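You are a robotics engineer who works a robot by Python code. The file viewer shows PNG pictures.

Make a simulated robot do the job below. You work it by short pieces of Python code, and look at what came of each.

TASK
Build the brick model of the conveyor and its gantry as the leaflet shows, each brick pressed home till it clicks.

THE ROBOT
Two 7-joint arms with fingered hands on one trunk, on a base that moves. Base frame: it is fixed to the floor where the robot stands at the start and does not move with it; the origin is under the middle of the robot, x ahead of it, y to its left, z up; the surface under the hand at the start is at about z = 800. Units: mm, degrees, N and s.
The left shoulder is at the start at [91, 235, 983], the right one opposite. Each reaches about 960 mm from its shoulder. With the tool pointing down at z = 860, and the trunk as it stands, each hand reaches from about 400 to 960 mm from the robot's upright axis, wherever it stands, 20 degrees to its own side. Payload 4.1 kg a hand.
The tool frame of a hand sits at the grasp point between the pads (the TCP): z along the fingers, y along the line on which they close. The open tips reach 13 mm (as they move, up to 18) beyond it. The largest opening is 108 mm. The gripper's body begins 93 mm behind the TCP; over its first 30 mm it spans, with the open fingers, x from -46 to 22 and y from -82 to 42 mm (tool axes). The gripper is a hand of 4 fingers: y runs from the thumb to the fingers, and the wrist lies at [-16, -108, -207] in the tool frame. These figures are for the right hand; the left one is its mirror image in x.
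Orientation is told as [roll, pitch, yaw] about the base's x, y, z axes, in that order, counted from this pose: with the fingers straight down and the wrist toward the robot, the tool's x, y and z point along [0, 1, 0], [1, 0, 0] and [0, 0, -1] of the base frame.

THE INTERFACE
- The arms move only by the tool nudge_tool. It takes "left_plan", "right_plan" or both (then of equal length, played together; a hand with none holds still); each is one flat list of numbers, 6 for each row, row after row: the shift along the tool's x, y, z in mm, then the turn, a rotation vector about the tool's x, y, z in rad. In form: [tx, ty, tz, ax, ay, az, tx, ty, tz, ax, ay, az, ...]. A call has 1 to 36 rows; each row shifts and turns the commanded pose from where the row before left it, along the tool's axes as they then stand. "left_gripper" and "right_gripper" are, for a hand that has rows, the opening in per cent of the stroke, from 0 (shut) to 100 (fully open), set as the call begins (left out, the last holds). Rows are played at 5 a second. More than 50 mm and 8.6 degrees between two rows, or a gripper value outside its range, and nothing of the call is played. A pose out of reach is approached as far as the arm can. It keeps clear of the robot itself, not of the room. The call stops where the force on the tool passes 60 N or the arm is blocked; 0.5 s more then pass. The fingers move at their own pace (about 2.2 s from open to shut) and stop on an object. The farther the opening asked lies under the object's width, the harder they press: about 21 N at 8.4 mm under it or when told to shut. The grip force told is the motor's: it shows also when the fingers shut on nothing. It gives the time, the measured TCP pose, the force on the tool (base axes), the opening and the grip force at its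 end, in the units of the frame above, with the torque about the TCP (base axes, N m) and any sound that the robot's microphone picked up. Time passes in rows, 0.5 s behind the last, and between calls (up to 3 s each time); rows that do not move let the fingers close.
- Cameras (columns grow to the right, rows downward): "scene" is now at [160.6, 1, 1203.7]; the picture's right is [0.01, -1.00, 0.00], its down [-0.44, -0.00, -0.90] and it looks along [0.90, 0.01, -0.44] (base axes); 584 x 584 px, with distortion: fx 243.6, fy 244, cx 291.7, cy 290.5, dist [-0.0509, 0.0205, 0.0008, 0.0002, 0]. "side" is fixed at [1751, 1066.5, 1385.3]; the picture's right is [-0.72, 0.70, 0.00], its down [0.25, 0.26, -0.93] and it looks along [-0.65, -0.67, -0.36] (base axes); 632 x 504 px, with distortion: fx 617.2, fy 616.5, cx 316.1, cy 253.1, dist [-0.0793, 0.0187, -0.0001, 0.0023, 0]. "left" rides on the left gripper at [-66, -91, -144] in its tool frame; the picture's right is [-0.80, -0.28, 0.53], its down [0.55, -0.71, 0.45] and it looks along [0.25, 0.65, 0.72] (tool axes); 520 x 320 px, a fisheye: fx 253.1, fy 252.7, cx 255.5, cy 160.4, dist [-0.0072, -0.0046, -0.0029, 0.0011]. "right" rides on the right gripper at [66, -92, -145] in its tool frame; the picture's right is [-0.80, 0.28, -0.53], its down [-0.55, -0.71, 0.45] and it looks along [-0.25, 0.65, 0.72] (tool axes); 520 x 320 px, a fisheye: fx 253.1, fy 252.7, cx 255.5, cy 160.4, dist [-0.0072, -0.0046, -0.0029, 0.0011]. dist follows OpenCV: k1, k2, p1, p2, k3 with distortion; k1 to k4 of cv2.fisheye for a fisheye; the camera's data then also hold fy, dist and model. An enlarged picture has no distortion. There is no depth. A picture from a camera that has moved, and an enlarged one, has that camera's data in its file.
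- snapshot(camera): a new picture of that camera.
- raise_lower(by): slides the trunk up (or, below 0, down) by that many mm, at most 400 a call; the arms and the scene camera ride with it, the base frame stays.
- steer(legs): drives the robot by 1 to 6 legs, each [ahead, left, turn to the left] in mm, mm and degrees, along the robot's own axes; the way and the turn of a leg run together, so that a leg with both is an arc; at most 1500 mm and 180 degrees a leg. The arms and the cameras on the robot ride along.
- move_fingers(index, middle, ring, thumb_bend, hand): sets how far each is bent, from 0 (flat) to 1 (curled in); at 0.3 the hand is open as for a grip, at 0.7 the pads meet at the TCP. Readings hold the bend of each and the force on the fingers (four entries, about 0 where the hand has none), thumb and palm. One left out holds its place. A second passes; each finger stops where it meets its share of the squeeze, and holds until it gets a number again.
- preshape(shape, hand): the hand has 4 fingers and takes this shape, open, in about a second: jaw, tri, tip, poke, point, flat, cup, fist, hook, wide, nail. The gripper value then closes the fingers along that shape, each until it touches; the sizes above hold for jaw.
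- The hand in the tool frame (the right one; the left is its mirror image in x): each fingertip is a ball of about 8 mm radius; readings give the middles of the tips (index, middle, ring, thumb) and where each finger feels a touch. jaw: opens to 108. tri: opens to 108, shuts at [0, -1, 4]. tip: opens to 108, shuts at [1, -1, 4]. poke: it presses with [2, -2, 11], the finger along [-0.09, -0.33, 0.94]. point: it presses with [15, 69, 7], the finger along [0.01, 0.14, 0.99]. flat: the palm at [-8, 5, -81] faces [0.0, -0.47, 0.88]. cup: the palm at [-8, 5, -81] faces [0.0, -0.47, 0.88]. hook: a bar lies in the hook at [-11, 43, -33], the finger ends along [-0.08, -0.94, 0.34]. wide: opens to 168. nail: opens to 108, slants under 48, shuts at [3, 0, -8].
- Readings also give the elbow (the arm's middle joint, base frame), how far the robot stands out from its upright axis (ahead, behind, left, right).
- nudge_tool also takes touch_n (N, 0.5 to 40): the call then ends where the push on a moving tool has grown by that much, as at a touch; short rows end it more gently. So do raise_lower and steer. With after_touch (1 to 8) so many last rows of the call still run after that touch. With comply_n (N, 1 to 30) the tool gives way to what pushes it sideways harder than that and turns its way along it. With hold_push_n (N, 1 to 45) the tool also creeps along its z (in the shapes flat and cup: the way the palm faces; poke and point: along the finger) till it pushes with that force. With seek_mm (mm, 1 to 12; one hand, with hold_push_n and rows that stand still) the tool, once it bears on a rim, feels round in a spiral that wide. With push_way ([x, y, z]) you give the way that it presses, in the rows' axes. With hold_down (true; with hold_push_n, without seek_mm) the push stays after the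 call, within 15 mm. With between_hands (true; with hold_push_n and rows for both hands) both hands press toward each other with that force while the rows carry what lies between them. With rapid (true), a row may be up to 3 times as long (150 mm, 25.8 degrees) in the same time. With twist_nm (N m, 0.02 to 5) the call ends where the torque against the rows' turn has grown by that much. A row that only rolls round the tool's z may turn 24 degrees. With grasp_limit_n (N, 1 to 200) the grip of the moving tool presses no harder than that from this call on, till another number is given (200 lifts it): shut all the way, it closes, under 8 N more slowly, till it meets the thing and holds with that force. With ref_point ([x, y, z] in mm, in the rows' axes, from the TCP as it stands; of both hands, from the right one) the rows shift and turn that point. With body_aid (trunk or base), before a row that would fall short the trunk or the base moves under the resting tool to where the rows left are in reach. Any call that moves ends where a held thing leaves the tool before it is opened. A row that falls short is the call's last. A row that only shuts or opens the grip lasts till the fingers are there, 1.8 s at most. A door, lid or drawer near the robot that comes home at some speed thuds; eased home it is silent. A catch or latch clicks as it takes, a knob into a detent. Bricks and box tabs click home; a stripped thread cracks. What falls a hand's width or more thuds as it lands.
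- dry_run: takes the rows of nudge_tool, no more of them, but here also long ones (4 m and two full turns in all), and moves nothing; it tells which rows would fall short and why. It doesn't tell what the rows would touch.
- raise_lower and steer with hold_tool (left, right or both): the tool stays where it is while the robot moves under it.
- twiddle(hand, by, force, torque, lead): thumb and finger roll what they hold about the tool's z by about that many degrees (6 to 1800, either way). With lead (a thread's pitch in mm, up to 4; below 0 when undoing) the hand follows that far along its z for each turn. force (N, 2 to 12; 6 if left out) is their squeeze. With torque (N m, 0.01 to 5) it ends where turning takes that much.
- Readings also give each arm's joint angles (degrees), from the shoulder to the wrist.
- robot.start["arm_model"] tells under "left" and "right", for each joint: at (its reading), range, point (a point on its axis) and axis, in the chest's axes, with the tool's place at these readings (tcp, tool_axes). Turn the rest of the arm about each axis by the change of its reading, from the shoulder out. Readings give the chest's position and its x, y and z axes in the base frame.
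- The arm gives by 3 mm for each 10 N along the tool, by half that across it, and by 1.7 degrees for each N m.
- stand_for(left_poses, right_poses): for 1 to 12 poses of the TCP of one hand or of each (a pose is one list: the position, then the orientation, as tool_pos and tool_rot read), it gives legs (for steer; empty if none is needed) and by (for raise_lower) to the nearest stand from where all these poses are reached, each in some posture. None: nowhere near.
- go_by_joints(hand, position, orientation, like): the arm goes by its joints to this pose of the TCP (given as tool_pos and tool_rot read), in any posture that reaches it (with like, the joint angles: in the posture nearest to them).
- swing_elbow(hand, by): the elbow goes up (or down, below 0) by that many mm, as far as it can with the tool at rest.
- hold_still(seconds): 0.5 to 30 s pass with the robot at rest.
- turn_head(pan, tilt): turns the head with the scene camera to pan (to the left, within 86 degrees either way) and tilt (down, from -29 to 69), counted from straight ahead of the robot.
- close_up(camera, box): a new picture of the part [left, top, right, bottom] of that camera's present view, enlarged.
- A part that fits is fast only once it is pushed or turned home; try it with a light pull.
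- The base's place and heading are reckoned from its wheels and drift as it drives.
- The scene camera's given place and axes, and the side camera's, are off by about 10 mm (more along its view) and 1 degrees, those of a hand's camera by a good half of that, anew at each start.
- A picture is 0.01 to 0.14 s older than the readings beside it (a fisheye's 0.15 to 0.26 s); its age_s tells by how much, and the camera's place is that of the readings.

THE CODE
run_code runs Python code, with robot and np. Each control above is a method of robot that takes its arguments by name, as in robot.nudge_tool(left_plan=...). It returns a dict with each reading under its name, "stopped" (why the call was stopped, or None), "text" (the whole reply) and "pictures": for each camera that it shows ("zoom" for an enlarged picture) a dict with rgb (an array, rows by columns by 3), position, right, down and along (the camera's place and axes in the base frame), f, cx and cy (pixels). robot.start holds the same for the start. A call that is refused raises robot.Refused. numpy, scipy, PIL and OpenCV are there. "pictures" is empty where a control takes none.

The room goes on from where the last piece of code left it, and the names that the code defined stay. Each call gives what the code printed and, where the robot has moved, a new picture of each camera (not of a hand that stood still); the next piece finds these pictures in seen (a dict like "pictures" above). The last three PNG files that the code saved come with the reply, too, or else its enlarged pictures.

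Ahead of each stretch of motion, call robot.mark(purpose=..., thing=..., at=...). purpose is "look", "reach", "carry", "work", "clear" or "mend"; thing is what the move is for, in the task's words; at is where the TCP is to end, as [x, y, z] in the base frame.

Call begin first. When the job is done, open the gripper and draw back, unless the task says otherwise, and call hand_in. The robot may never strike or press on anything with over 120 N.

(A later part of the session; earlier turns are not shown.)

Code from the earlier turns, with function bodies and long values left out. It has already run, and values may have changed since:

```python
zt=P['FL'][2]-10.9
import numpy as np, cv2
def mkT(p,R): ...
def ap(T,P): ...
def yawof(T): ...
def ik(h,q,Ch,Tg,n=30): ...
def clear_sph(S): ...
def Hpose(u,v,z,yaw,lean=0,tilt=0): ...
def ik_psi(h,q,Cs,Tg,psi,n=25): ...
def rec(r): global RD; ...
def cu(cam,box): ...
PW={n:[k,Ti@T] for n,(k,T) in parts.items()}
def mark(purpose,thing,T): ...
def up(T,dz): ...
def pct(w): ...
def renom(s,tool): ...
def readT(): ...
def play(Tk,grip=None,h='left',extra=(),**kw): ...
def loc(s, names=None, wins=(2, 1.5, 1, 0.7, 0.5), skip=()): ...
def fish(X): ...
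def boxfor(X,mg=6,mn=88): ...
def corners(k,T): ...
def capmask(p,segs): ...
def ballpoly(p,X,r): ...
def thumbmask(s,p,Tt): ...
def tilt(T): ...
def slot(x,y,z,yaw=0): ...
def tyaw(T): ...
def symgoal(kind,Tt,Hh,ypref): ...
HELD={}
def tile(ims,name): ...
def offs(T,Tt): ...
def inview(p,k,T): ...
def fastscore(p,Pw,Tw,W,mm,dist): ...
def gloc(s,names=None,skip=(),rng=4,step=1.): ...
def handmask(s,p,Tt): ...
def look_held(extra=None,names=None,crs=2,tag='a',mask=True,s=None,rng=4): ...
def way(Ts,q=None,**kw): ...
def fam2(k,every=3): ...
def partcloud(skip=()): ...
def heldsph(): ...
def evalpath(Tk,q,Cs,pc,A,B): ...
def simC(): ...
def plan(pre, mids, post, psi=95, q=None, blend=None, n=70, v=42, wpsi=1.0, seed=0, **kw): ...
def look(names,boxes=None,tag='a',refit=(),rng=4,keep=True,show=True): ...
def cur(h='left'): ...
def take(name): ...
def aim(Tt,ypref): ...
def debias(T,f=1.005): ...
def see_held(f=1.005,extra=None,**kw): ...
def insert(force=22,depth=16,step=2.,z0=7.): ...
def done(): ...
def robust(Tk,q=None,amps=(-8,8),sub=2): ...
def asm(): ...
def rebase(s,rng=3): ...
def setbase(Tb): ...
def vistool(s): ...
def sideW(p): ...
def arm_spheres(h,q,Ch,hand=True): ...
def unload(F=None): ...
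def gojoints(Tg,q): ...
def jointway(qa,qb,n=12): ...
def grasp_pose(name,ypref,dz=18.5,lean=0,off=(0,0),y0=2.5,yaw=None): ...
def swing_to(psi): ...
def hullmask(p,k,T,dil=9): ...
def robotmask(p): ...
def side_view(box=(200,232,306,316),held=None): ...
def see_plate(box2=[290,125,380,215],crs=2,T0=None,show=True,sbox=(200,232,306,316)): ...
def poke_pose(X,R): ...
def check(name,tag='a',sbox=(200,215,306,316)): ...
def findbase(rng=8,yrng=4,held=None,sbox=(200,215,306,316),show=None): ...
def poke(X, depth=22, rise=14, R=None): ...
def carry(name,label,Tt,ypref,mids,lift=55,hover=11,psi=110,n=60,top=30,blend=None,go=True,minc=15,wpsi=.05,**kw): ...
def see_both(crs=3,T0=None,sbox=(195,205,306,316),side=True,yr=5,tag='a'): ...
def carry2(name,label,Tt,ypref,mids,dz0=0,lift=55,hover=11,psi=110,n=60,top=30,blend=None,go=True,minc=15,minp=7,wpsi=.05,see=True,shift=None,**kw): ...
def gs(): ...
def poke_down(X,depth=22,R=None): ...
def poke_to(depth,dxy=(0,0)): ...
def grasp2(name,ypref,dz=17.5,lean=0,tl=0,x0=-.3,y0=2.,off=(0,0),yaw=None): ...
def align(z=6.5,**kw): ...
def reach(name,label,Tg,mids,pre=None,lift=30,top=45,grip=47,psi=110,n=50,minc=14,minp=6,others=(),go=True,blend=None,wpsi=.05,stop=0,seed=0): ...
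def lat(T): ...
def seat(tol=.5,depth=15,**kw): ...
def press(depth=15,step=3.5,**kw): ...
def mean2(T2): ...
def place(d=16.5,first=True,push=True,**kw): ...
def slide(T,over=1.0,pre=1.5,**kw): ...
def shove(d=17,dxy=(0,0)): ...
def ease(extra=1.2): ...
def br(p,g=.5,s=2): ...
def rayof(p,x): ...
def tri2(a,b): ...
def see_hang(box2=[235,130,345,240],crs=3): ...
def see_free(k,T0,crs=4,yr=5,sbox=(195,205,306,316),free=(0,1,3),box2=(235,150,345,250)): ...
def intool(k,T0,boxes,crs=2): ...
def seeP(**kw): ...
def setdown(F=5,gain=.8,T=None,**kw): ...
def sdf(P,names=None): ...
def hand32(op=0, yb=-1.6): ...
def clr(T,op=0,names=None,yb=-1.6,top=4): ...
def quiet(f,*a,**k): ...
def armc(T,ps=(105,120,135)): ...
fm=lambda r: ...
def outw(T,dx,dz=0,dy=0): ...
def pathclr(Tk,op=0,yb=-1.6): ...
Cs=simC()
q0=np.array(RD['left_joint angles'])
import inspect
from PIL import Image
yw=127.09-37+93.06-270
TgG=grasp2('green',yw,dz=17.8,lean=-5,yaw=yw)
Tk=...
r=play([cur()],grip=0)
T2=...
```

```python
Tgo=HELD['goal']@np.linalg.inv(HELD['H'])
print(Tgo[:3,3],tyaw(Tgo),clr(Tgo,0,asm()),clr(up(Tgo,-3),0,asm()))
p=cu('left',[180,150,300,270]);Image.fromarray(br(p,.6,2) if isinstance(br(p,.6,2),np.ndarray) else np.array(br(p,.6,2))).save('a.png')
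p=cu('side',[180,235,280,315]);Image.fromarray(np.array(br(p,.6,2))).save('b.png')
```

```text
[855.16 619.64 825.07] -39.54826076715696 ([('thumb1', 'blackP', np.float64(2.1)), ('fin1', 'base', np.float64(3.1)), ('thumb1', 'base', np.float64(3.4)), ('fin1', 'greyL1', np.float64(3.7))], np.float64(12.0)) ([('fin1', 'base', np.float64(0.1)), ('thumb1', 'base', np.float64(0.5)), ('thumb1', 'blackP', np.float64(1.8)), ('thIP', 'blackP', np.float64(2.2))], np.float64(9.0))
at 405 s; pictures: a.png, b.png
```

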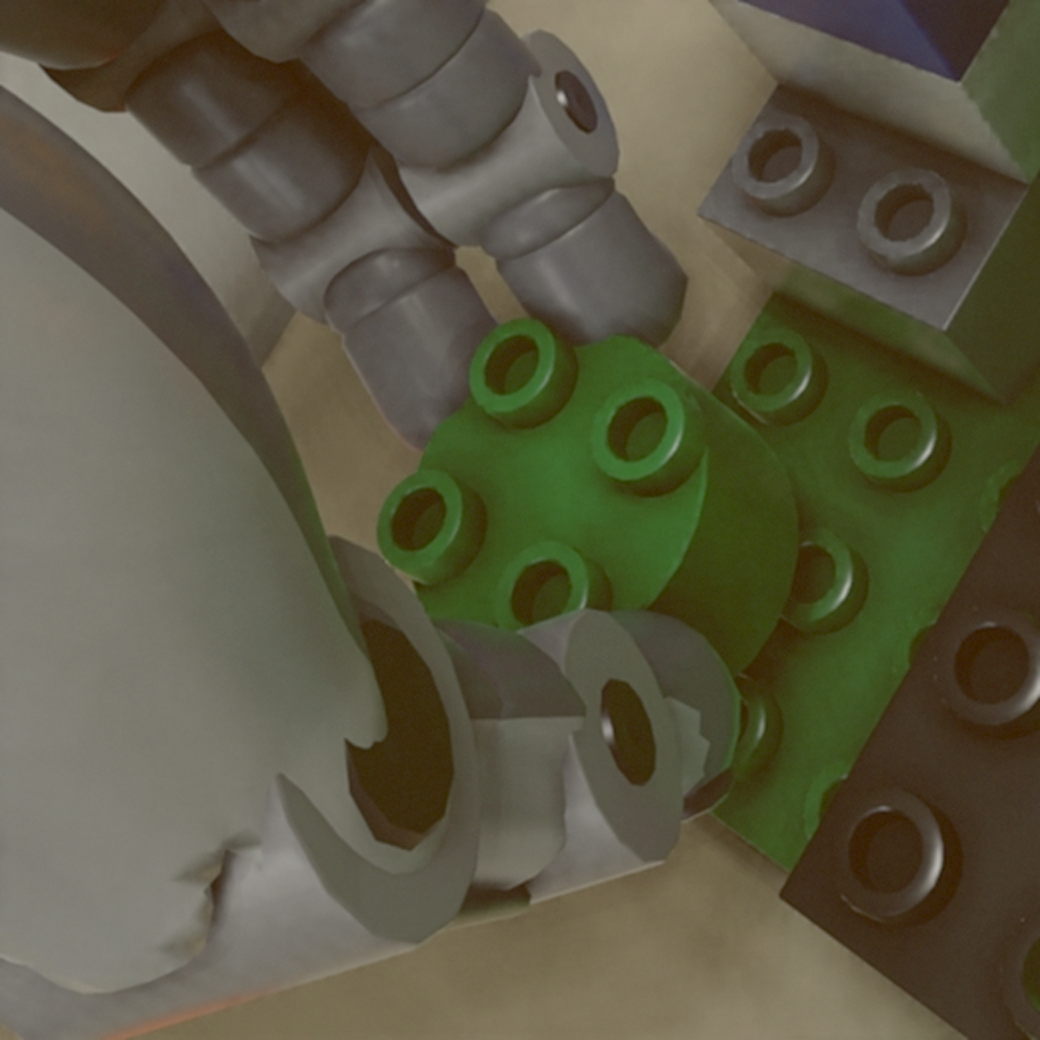

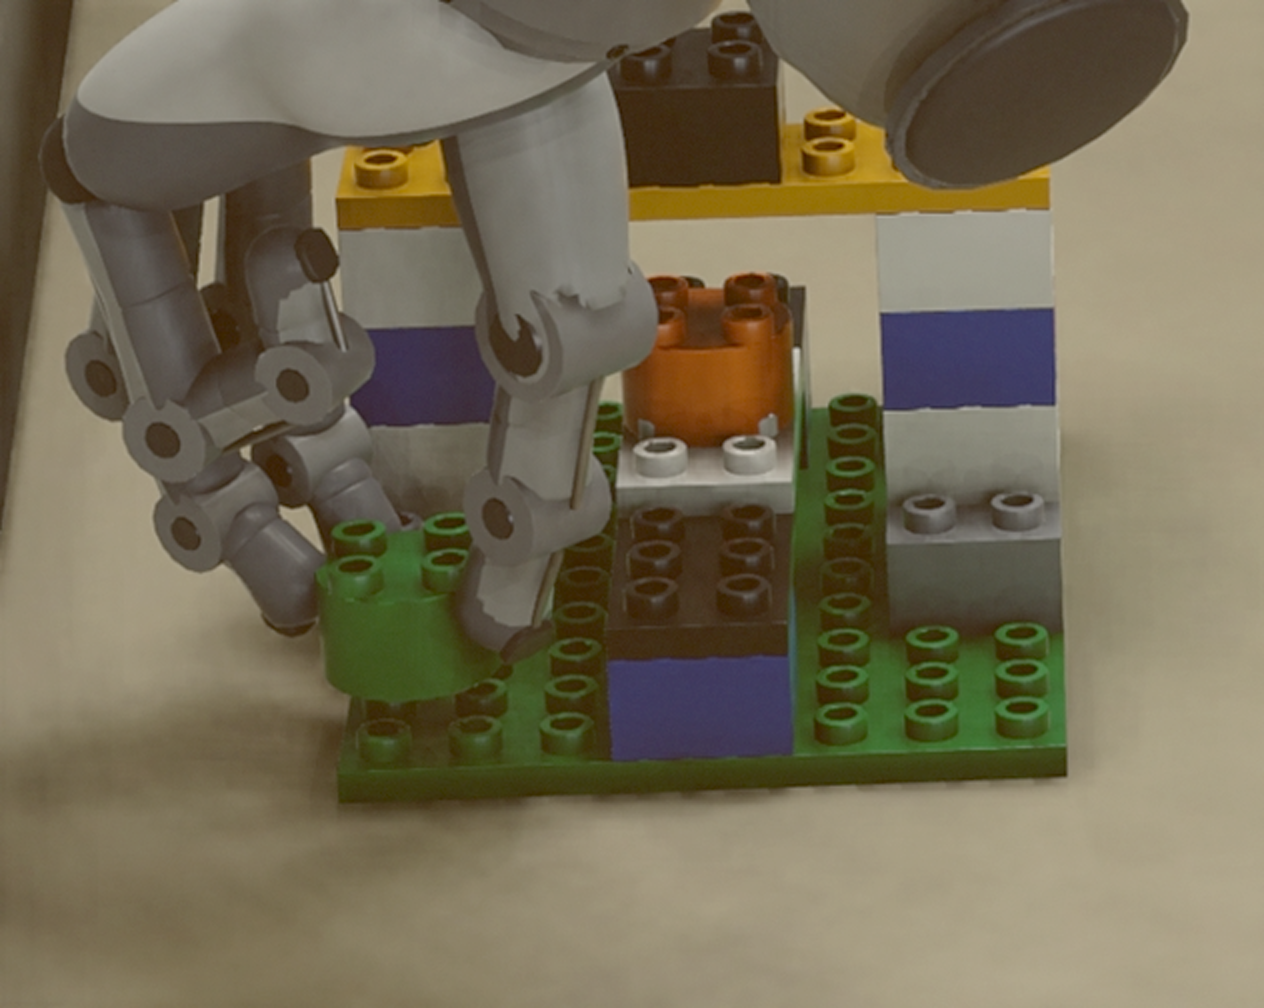

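```python
T2=place(d=16,push=False);print(lat(T2),clr(cur(),0,asm()))
```

```text
t 405.9 stop None | tcp [852.61 617.24 831.5 ] rot [ -4.1  -0.9 -39.5] F [-1.1, 0.2, 0.1] w 25.0 gf 14.6 | q [  61.7   48.7 -113.7   87.3  -10.2  -17.8  111.2] psi 115 chest z 1369.8
 loc 0.5 [0.83, 0.88, 0.92, 0.74, 0.9, 0.68, 0.79, 0.62, 0.67, 0.84, 0.8, 0.86, 0.9, 0.93, 0.92, 0.84, 0.84, 0.84, 0.98, 0.84] vis-est [ 0.32 -0.56 -0.88] vis-read [ 2.88  1.85 -1.02]
 hand 0.48 [(0.68, 0.93)] ('offset', array([-0.13,  1.1 ,  5.36]), 'rot', array([ 1.2 , -0.29, -1.11]))
 side (np.float64(0.46), [('base', 0.41, 0.79), ('blue2', 0.57, 0.83), ('blue4', 0.52, 0.71), ('blackP', 0.48, 0.75), ('whiteP', 0.56, 0.72), ('orange', 0.55, 0.54), ('greyL2', 0.29, 0.79), ('white2', 0.36, 0.83), ('blue1', 0.32, 0.89), ('blue3', 0.21, 0.89), ('white3', 0.69, 0.87), ('yellowP', 0.14, 0.98), ('black', 0.37, 0.91), ('grey', 0.38, 0.9), ('slope', 0.24, 0.86)])
 both [(0.68, 0.93), (0.89, 0.4)] ('offset', array([0.2 , 1.1 , 5.84]), 'rot', array([ 1.24, -0.28, -1.15]))
 in tool [ 1.3   0.67 17.6 ]
t 407.9 stop stopped in row 8 (left hand): the force on the tool changed by as much as was asked; the commanded pose now lies on the row's line, as far along as the tool got | tcp [852.92 616.97 828.5 ] rot [ -2.9  -0.3 -38.2] F [0.1, 1.3, 0.9] w 23.4 gf 18.4 | q [  62.6   48.  -115.3   87.9   -8.4  -20.4  111.2] psi 116 chest z 1369.8
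   > stopped in row 8 (left hand): the force on the tool changed by as much as was asked; the commanded pose now lies on the row's line, as far along as the tool got
 loc 0.49 [0.84, 0.91, 0.88, 0.7, 0.91, 0.69, 0.76, 0.57, 0.67, 0.79, 0.76, 0.83, 0.92, 0.74, 0.94, 0.68, 0.84, 0.77, 0.61] vis-est [0.58 0.25 0.17] vis-read [ 2.78  2.55 -1.33]
 hand 0.48 [(0.75, 0.9)] ('offset', array([-0.73,  0.26,  2.02]), 'rot', array([ 0.33,  0.47, -0.08]))
 side (np.float64(0.46), [('base', 0.4, 0.78), ('blue2', 0.58, 0.75), ('blue4', 0.57, 0.71), ('blackP', 0.5, 0.71), ('whiteP', 0.54, 0.73), ('orange', 0.54, 0.54), ('greyL1', 0.45, 0.66), ('greyL2', 0.3, 0.77), ('white2', 0.29, 0.86), ('blue3', 0.19, 0.93), ('white3', 0.49, 0.9), ('yellowP', 0.26, 0.86), ('black', 0.32, 0.74), ('grey', 0.14, 0.86), ('slope', 0.07, 0.92)])
 both [(0.74, 0.9), (0.67, 0.23)] ('offset', array([-0.52,  0.25,  2.36]), 'rot', array([ 0.32,  0.5 , -0.07]))
 in tool [ 1.5   0.93 17.61]
[ 0.72 -0.3   2.02] [ 0.5  -0.28  2.36]
[ 0.61 -0.29  2.19] ([('thumb1', 'blackP', np.float64(2.7)), ('fin1', 'greyL1', np.float64(4.3)), ('fin1', 'base', np.float64(4.8)), ('thumb1', 'base', np.float64(5.6))], np.float64(14.1))
at 408 s; pictures: scene, left, side
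```

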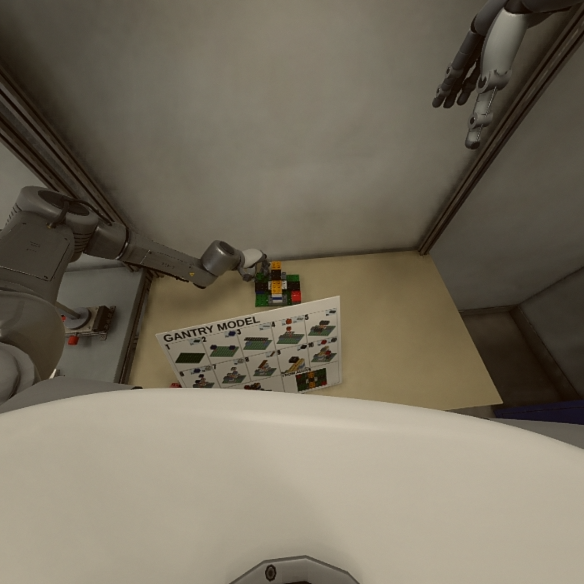

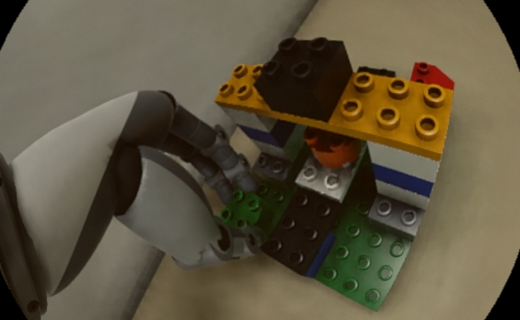

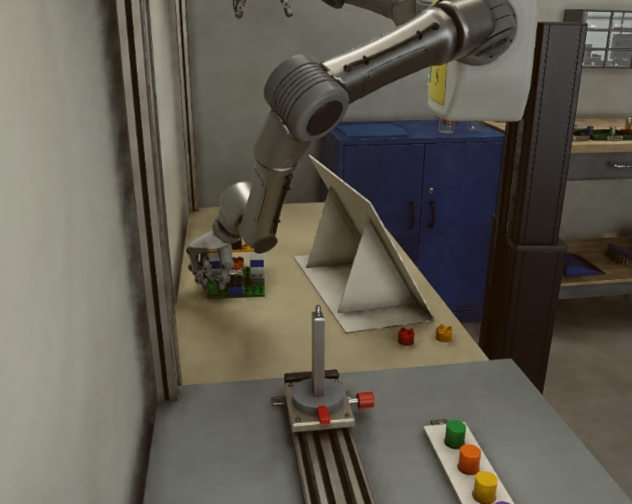

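```python
r=shove(16);print(r.get('heard'));T2=see_both(T0=HELD['goal']);print(lat(T2),lat(HELD['both']))
```

```text
t 409.4 stop None | tcp [852.9  617.69 822.4 ] rot [ -2.8  -0.3 -38.2] F [-3.0, 3.9, 25.8] w 24.5 gf 21.3 | q [  61.5   47.2 -114.4   85.9   -8.4  -19.3  110.7] psi 116 chest z 1370.5
   !! off by [-2.8  -1.83 11.23]
   > heard: click
[[-9.7, 17.1, 3.3], [10.5, 17.8, 3.3], [27.1, -4.6, -70.1], [1.7, -21.9, 3.0]] [9.9, 10.7, 0.0, 0.0, 30.8, 0.0]
click
 loc 0.5 [0.91, 0.92, 0.91, 0.74, 0.81, 0.72, 0.78, 0.57, 0.64, 0.82, 0.83, 0.81, 0.91, 0.94, 0.91, 0.84, 0.83, 0.82, 1.0, 0.83] vis-est [ 1.44 -0.77  0.89] vis-read [ 3.64  1.53 -0.61]
 hand 0.48 [(0.67, 0.9)] ('offset', array([-0.17,  0.22, -0.51]), 'rot', array([ 0.58, -0.21, -0.16]))
 side (np.float64(0.46), [('base', 0.38, 0.79), ('blue2', 0.69, 0.75), ('blue4', 0.56, 0.74), ('blackP', 0.49, 0.71), ('whiteP', 0.55, 0.7), ('orange', 0.59, 0.56), ('greyL1', 0.39, 0.63), ('greyL2', 0.27, 0.74), ('white2', 0.26, 0.8), ('blue1', 0.53, 0.53), ('blue3', 0.2, 0.91), ('white3', 0.53, 0.88), ('yellowP', 0.2, 0.91), ('black', 0.29, 0.88), ('grey', 0.19, 0.83), ('slope', 0.1, 0.89)])
 both [(0.68, 0.9), (0.62, 0.61)] ('offset', array([ 0.16,  0.21, -0.03]), 'rot', array([ 0.57, -0.21, -0.16]))
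 in tool [ 0.75 -0.4  14.8 ]
[ 0.16 -0.23 -0.51] [-0.18 -0.2  -0.03]
at 409 s; pictures: scene, left, side
```

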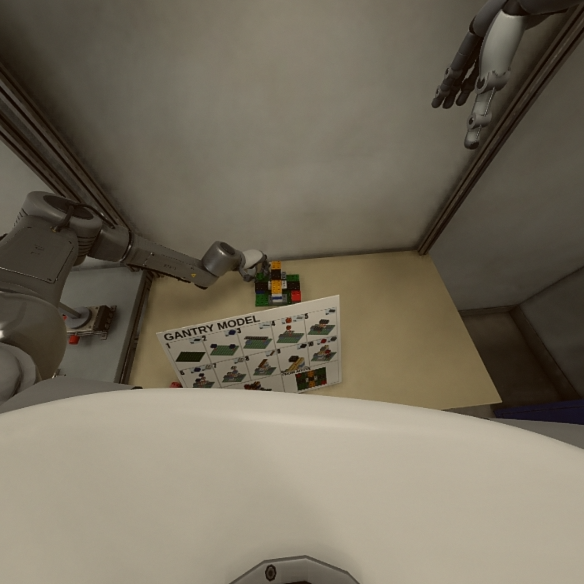

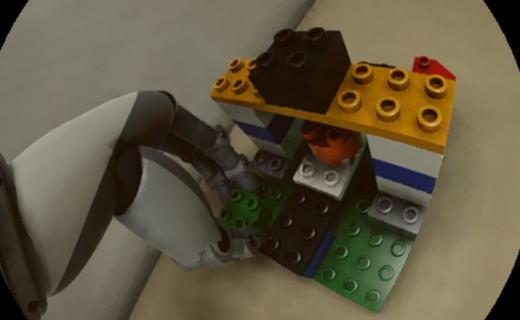

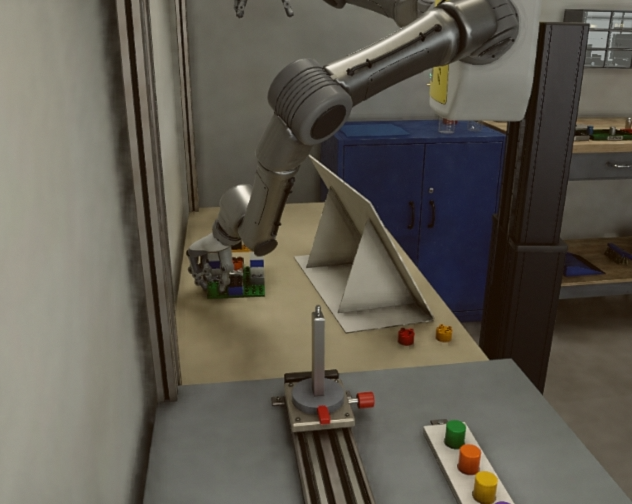

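```python
ease();done();print(RD['left_wrist_force'],asm()[-2:])
print(clr(cur(),0,[n for n in asm() if n!='green']),clr(cur(),2,[n for n in asm() if n!='green']))
S=slot(-64,48,25.6);by=yawof(PW['base'][1]);ky=yawof(PW['yellow'][1]);print(ky,by)
for py in (-10,-17,-24,-31,-38,-45,-52,-60):
  for lean,tl in ((0,0),(-8,0),(8,0),(0,-8),(0,8)):
    c=ap(S,[0,0,0]);Tp=Hpose(c[0],c[1],S[2,3]+17.5-4,py,lean,tl)@mkT([-.3,0,-4],np.eye(3))
    yw=ky+py-by-270;c=PW['yellow'][1][:3,3];Tq=Hpose(c[0],c[1],zt+13.5,yw,lean,tl)@mkT([-.3,2,-4],np.eye(3))
    cl_=clr(up(Tp,-3),2,[n for n in asm() if n!='green'],top=1)[0][0]
    print(py,lean,tl,cl_[0],cl_[1],cl_[2],armc(Tp,(118,)),'pick',round(yw),armc(Tq,(95,110,125)))
```

```text
t 410.3 stop None | tcp [854.57 617.4  825.3 ] rot [ -2.8  -0.3 -38.2] F [0.1, -1.0, 2.9] w 24.2 gf 21.2 | q [  61.7   47.7 -114.5   87.2   -8.4  -20.2  110.4] psi 116 chest z 1370.2
[0.1, -1.0, 2.9] ['slope', 'green']
([('fin1', 'base', np.float64(0.7)), ('thumb1', 'base', np.float64(1.8)), ('thumb1', 'blackP', np.float64(2.9)), ('fin1', 'greyL1', np.float64(3.3))], np.float64(9.9)) ([('fin1', 'base', np.float64(0.7)), ('thumb1', 'base', np.float64(1.7)), ('thumb1', 'blackP', np.float64(1.9)), ('fin1', 'greyL1', np.float64(2.2))], np.float64(9.9))
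143.93721289840906 -93.06007833119725
-10 0 0 thumb1 blackP 2.1 [(108, 40, 166, 0.0)] pick -43 [(15, 479, 118, 0.0), (15, 479, 118, 0.0), (15, 479, 118, 0.0)]
-10 -8 0 thumb1 blackP 2.0 [(119, 39, 162, 0.0)] pick -43 [(20, 472, 112, 0.0), (20, 472, 112, 0.0), (20, 472, 112, 0.0)]
-10 8 0 thumb1 blackP 2.1 [(96, 41, 170, 0.0)] pick -43 [(10, 486, 125, 0.0), (10, 486, 125, 0.0), (10, 486, 125, 0.0)]
-10 0 -8 thumb1 blackP 0.5 [(97, 47, 168, 0.0)] pick -43 [(19, 486, 109, 0.0), (19, 486, 109, 0.0), (19, 486, 109, 0.0)]
-10 0 8 thumb1 blackP 4.7 [(118, 34, 164, 0.0)] pick -43 [(13, 472, 125, 0.0), (13, 472, 125, 0.0), (13, 472, 125, 0.0)]
-17 0 0 thumb1 blackP 2.5 [(116, 40, 164, 0.0)] pick -50 [(11, 480, 116, 0.0), (11, 480, 116, 0.0), (11, 480, 116, 0.0)]
-17 -8 0 thumb1 blackP 2.5 [(129, 38, 161, 0.0)] pick -50 [(15, 472, 111, 0.0), (15, 472, 111, 0.0), (15, 472, 111, 0.0)]
-17 8 0 thumb1 blackP 2.5 [(103, 42, 168, 0.0)] pick -50 [(8, 488, 121, 0.0), (8, 488, 121, 0.0), (8, 488, 121, 0.0)]
-17 0 -8 thumb1 blackP 1.1 [(107, 47, 165, 0.0)] pick -50 [(18, 486, 106, 0.0), (18, 486, 106, 0.0), (18, 486, 106, 0.0)]
-17 0 8 thumb1 blackP 5.1 [(124, 32, 164, 0.0)] pick -50 [(8, 474, 122, 0.0), (8, 474, 122, 0.0), (8, 474, 122, 0.0)]
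-24 0 0 thumb1 blackP 3.3 [(124, 39, 162, 0.0)] pick -57 [(10, 481, 113, 0.0), (10, 481, 113, 0.0), (10, 481, 113, 0.0)]
-24 -8 0 thumb1 blackP 3.4 [(139, 35, 161, 0.0)] pick -57 [(12, 469, 108, 0.0), (12, 469, 108, 0.0), (12, 469, 108, 0.0)]
-24 8 0 thumb1 blackP 3.3 [(110, 43, 167, 0.0)] pick -57 [(8, 490, 111, 0.0), (8, 490, 111, 0.0), (8, 490, 111, 0.0)]
-24 0 -8 thumb1 blackP 2.0 [(116, 47, 164, 0.0)] pick -57 [(17, 487, 103, 0.0), (17, 487, 103, 0.0), (17, 487, 103, 0.0)]
-24 0 8 thumb1 blackP 5.7 [(130, 30, 162, 0.0)] pick -57 [(4, 476, 119, 0.0), (4, 476, 119, 0.0), (4, 476, 119, 0.0)]
-31 0 0 thumb1 blackP 4.5 [(133, 38, 161, 0.0)] pick -64 [(10, 477, 111, 0.0), (10, 477, 111, 0.0), (10, 477, 111, 0.0)]
-31 -8 0 thumb1 blackP 4.5 [(150, 33, 157, 0.0)] pick -64 [(11, 432, 107, 0.0), (11, 432, 107, 0.0), (11, 432, 107, 0.0)]
-31 8 0 thumb1 blackP 4.4 [(117, 43, 164, 0.0)] pick -64 [(11, 493, 114, 0.0), (11, 493, 114, 0.0), (11, 493, 114, 0.0)]
-31 0 -8 thumb1 blackP 3.3 [(129, 47, 164, 0.0)] pick -64 [(18, 486, 101, 0.0), (18, 486, 101, 0.0), (18, 486, 101, 0.0)]
-31 0 8 thumb1 blackP 6.7 [(137, 30, 161, 0.0)] pick -64 [(4, 480, 117, 0.0), (4, 480, 117, 0.0), (4, 480, 117, 0.0)]
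-38 0 0 thumb1 blackP 5.9 [(143, 37, 160, 0.0)] pick -71 [(12, 456, 109, 0.0), (12, 456, 109, 0.0), (12, 456, 109, 0.0)]
-38 -8 0 thumb1 blackP 6.0 [(156, 31, 151, 0.0)] pick -71 [(11, 396, 106, 0.0), (11, 396, 106, 0.0), (11, 396, 106, 0.0)]
-38 8 0 fin3 yellowP 3.5 [(126, 44, 162, 0.0)] pick -71 [(11, 487, 112, 0.0), (11, 487, 112, 0.0), (11, 487, 112, 0.0)]
-38 0 -8 thumb1 blackP 4.8 [(138, 46, 161, 0.0)] pick -71 [(19, 465, 100, 0.0), (19, 465, 100, 0.0), (19, 465, 100, 0.0)]
-38 0 8 fin1 greyL1 7.0 [(142, 30, 161, 0.0)] pick -71 [(5, 484, 116, 0.0), (5, 484, 116, 0.0), (5, 484, 116, 0.0)]
-45 0 0 fin3 white1 6.3 [(147, 38, 157, 0.0)] pick -78 [(10, 441, 108, 0.0), (10, 441, 108, 0.0), (10, 441, 108, 0.0)]
-45 -8 0 thumb1 blackP 7.8 [(161, 31, 144, 0.0)] pick -78 [(11, 476, 106, 0.0), (11, 476, 106, 0.0), (11, 476, 106, 0.0)]
-45 8 0 fin3 white1 1.4 [(135, 45, 161, 0.0)] pick -78 [(11, 470, 110, 0.0), (11, 470, 110, 0.0), (11, 470, 110, 0.0)]
-45 0 -8 thumb1 blackP 6.8 [(143, 45, 153, 0.0)] pick -78 [(17, 431, 99, 0.0), (17, 431, 99, 0.0), (17, 431, 99, 0.0)]
-45 0 8 fin3 yellowP 4.4 [(147, 31, 160, 0.0)] pick -78 [(4, 487, 115, 0.0), (4, 487, 115, 0.0), (4, 487, 115, 0.0)]
-52 0 0 fin3 white1 3.6 [(152, 38, 152, 0.0)] pick -85 [(10, 405, 108, 0.0), (10, 405, 108, 0.0), (10, 405, 108, 0.0)]
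-52 -8 0 fin1 greyL1 7.6 [(167, 31, 146, 0.0)] pick -85 [(8, 466, 89, 0.0), (8, 466, 89, 0.0), (8, 466, 90, 0.0)]
-52 8 0 fin3 white1 -0.3 [(141, 47, 161, 0.0)] pick -85 [(13, 454, 108, 0.0), (13, 454, 108, 0.0), (13, 454, 108, 0.0)]
-52 0 -8 fin3 yellowP 8.4 [(150, 45, 141, 0.0)] pick -85 [(17, 493, 70, 0.0), (17, 493, 72, 0.0), (17, 493, 75, 0.0)]
-52 0 8 fin3 white1 0.0 [(152, 33, 160, 0.0)] pick -85 [(3, 490, 115, 0.0), (3, 490, 115, 0.0), (3, 490, 115, 0.0)]
-60 0 0 fin3 white1 1.8 [(160, 40, 147, 0.0)] pick -93 [(12, 481, 93, 0.0), (12, 481, 93, 0.0), (12, 481, 94, 0.0)]
-60 -8 0 fin3 white1 5.2 [(175, 32, 144, 0.0)] pick -93 [(8, 452, 90, 0.0), (8, 452, 90, 0.0), (8, 452, 90, 0.0)]
-60 8 0 fin3 white1 -1.4 [(147, 49, 156, 0.0)] pick -93 [(17, 436, 106, 0.0), (17, 436, 106, 0.0), (17, 436, 106, 0.0)]
-60 0 -8 fin3 yellowP 7.2 [(144, 46, 163, 0.0)] pick -93 [(19, 479, 72, 0.0), (19, 479, 73, 0.0), (19, 478, 76, 0.0)]
-60 0 8 fin3 white1 -2.9 [(152, 36, 160, 0.0)] pick -93 [(3, 410, 116, 0.0), (3, 410, 116, 0.0), (3, 410, 116, 0.0)]
at 410 s; pictures: scene, side
```

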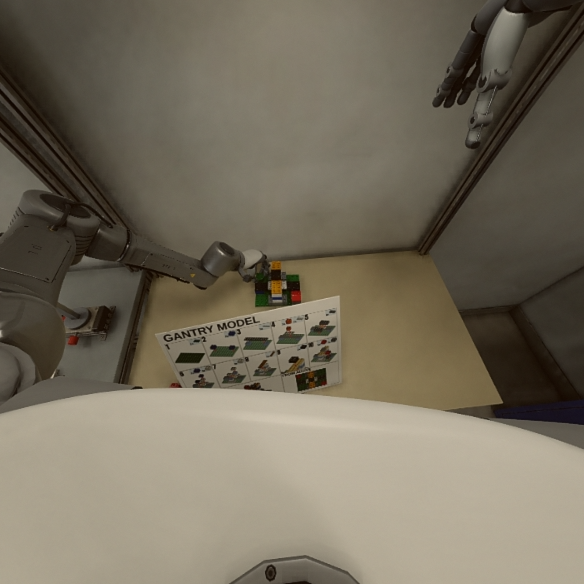

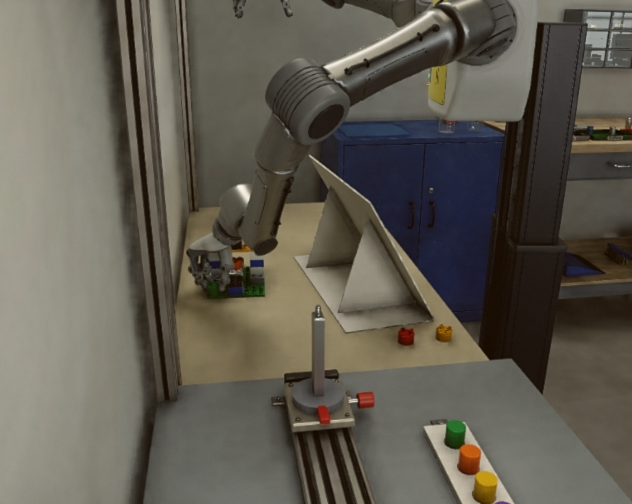

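```python
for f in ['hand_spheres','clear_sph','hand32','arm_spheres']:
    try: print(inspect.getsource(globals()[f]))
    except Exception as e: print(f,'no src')
py=-41;yw=ky+py-by-270
TgY=grasp2('yellow',yw,dz=17.5,lean=-2,tl=-5,yaw=yw)
q,e=ik_psi('left',ik('left',q0,Cs,TgY)[0],Cs,TgY,110);A=arm_spheres('left',q,Cs);print(type(A),np.round(q))
A=np.array(A) if not isinstance(A,tuple) else A[0]
ds=[clear_sph(A[i:i+1])['leaf'] for i in range(len(A))]
for i in np.argsort(ds)[:6]: print(round(ds[i]),np.round(ap(np.linalg.inv(TgY),A[i,:3])),A[i,3])
S_,N_=hand32(7.5,-1.6);P=np.c_[ap(TgY,S_[:,:3]),S_[:,3]];ds=[clear_sph(P[i:i+1])['leaf'] for i in range(len(P))]
for i in np.argsort(ds)[:4]: print(round(ds[i]),N_[i],S_[i])
```

```text
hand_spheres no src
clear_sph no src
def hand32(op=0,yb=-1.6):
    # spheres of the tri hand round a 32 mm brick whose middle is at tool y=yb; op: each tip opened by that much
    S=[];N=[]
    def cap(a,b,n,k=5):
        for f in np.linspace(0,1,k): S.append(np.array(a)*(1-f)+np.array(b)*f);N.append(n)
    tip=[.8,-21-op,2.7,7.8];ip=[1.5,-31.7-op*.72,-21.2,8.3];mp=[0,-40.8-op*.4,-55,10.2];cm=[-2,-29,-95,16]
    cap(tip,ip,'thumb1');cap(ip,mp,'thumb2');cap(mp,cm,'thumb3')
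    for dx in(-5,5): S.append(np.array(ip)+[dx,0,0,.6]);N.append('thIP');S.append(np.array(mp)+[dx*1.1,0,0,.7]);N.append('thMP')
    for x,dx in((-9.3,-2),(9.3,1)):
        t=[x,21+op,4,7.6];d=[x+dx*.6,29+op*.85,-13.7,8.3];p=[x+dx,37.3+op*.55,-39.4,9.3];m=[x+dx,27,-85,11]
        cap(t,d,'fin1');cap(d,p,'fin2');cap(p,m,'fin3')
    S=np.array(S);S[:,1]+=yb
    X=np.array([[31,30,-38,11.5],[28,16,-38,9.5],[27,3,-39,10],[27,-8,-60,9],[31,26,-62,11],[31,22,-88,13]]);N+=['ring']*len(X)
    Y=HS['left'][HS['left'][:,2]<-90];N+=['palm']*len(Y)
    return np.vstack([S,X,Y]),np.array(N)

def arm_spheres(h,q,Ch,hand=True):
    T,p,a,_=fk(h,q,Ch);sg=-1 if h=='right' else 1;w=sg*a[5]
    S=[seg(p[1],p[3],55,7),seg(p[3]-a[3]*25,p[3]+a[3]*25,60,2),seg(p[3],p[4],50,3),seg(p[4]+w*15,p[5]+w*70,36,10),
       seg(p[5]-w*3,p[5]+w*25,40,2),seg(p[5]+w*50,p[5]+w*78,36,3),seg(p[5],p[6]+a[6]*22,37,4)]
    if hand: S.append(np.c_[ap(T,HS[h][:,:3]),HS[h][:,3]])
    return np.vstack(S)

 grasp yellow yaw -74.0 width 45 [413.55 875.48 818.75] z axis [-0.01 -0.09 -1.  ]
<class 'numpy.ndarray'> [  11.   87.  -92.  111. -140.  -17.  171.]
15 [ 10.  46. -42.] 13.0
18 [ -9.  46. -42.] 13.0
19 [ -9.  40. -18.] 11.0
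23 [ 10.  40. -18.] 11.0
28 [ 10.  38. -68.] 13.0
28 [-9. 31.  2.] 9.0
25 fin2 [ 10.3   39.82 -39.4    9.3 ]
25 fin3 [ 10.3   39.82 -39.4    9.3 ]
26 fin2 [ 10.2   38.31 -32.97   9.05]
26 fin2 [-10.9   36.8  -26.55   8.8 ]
at 410 s; pictures: none, as the robot has not moved
```

```python
c=cur();pre=[c,up(c,3),up(c,9)]
Tk,q1,cl=plan([pre[-1],up(c,48)],[[790,790,915,-48,0,-3],[560,925,905,-66,-2,-5]],[up(TgY,62),up(TgY,24)],psi=110,n=60,wpsi=.03,wj=0,blend=[22,80,80,25]);m=robust(pre+Tk)
print([np.round(T[:3,3]).tolist() for T in Tk]);print(pathclr(pre+Tk,2.5))
```

```text
plan n 19 x [ 0.2 -0.2 -0.2 -0.1  0.6 -0.7 -0.3  0.2 -0.5 -0.2 -0.3  0.1] clear {'leaf': 18, 'nb': 100, 'wall': 35, 'parts': 26} err 0.0 psi 139 J6max 16 dq 13 q [-45.  75. -34. 114. -40.  15.  51.]
 robust (leaf,nb,wall,psi,J6) [(18, 100, 35, 140, 14), (18, 100, 35, 139, 16)]
[[857.0, 620.0, 843.0], [855.0, 624.0, 866.0], [843.0, 656.0, 880.0], [829.0, 694.0, 889.0], [814.0, 732.0, 898.0], [793.0, 767.0, 905.0], [766.0, 798.0, 908.0], [733.0, 823.0, 908.0], [697.0, 844.0, 906.0], [661.0, 866.0, 904.0], [626.0, 887.0, 901.0], [589.0, 905.0, 899.0], [548.0, 914.0, 896.0], [507.0, 910.0, 892.0], [468.0, 897.0, 887.0], [434.0, 884.0, 883.0], [415.0, 876.0, 868.0], [414.0, 875.0, 851.0], [414.0, 875.0, 843.0]]
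[(1, 1000), (1, 1000), (1, 1000), (1, 1000), (1, 1000), (2, 1000), (5, 1000), (14, 1000), (18, 1000), (31, 1000), (39, 1000), (48, 1000), (58, 1000), (72, 1000), (88, 1000), (104, 1000), (119, 1000), (133, 1000), (148, 1000), (162, 1000), (177, 1000), (189, 1000), (189, 1000), (172, 1000), (156, 1000), (142, 1000), (128, 1000), (116, 1000), (102, 1000), (86, 1000), (72, 1000), (62, 1000), (57, 1000), (54, 1000), (52, 1000), (51, 1000), (50, 1000), (40, 1000), (32, 1000), (23, 1000), (15, 1000), (11, 1000), (8, 1000)]
at 410 s; pictures: none, as the robot has not moved
```

```python
mark('reach','yellow round brick',TgY)
r=play(pre+Tk+[Tk[-1]],grip=pct(36));print(r['left_fingertips'],r.get('left_touch'))
if r['stopped'] is None:
    look(None,boxes=[boxfor(corners(*PW[n])) for n in ('yellow','red')],refit=['yellow'],show=False);print(' part in tool',(np.linalg.inv(cur())@PW['yellow'][1])[:3,3],'wanted',(np.linalg.inv(TgY)@PW['yellow'][1])[:3,3])
    print(findbase(sbox=(195,205,306,316)))
```

```text
t 416.5 stop None | tcp [410.48 873.79 844.1 ] rot [ -1.7  -5.2 -73.7] F [0.7, -0.5, 0.1] w 34.8 gf 0.0 | q [-44.3  75.  -35.  114.2 -37.   14.8  47.7] psi 139 chest z 1369.0
[[-8.7, 25.3, 5.1], [9.0, 25.1, 3.6], [27.5, -7.7, -60.9], [2.2, -25.8, 2.3]] None
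  refit yellow [ 0.02 -0.02] 0.08 [(0.66, 0.86)]
 loc (np.float64(0.51), [('yellow', 0.7, 0.86)]) vis-est [-1.07  1.86 -1.55] vis-read [ 2.    3.55 -2.9 ]
 part in tool [ 1.81 -3.18 39.95] wanted [ 0.78 -3.15 17.44]
 base shift [-0.8  -0.12  0.25] score 0.47
0.4654859169258832
at 416 s; pictures: scene, left, side, 771_zoom.png, 772_zoom.png, 773_zoom.png
```

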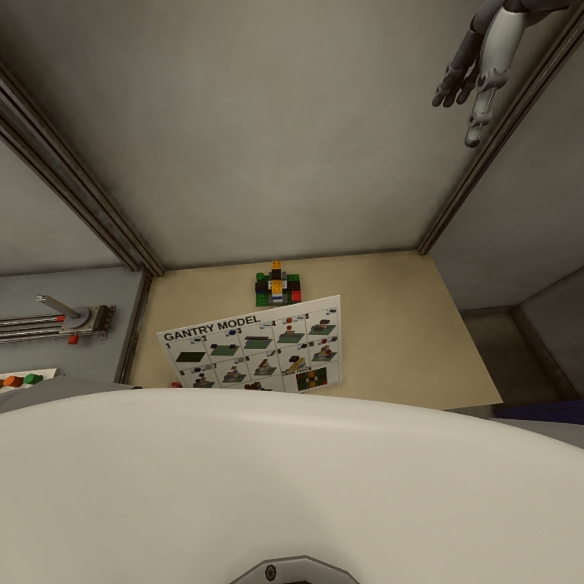

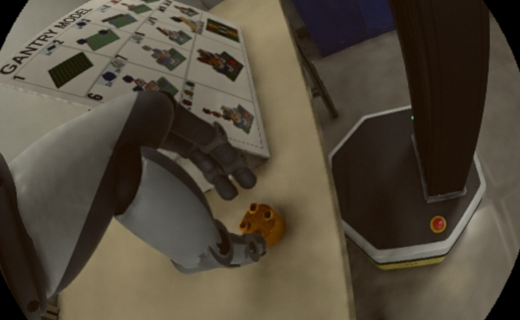

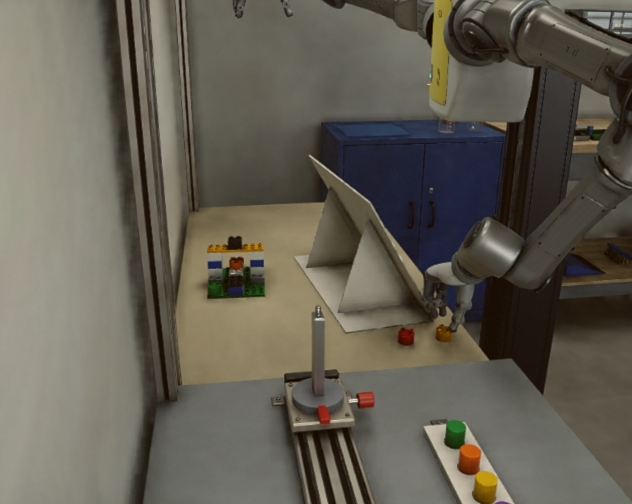

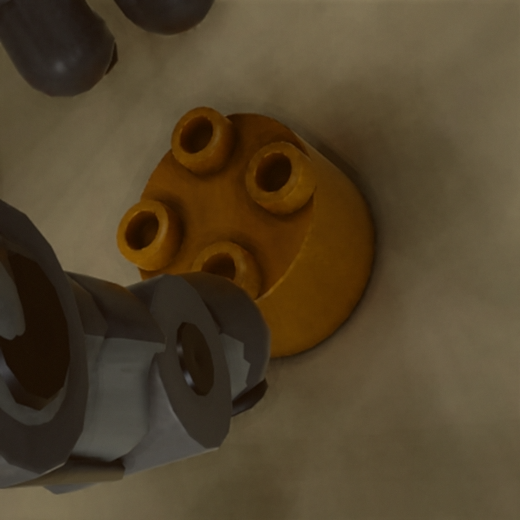

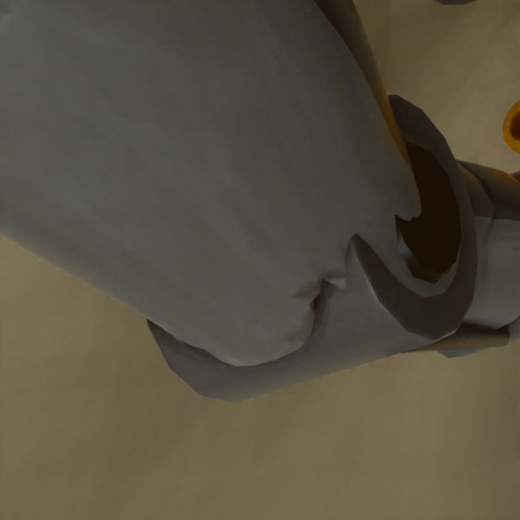

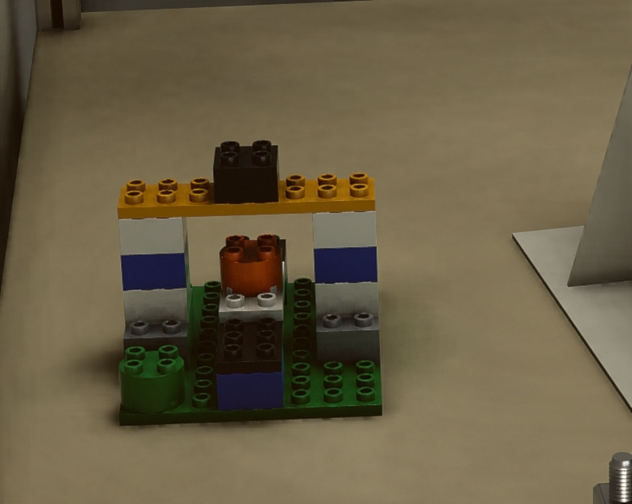

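```python
p=cu('left',[175,70,275,150]);Image.fromarray(np.array(br(p,.7,2))).save('a.png')
p=cu('left',[165,0,265,95]);Image.fromarray(np.array(br(p,.7,2))).save('b.png')
p=cu('left',[95,0,195,100]);Image.fromarray(np.array(br(p,.7,2))).save('c.png')
```

```text
at 416 s; pictures: a.png, b.png, c.png
```

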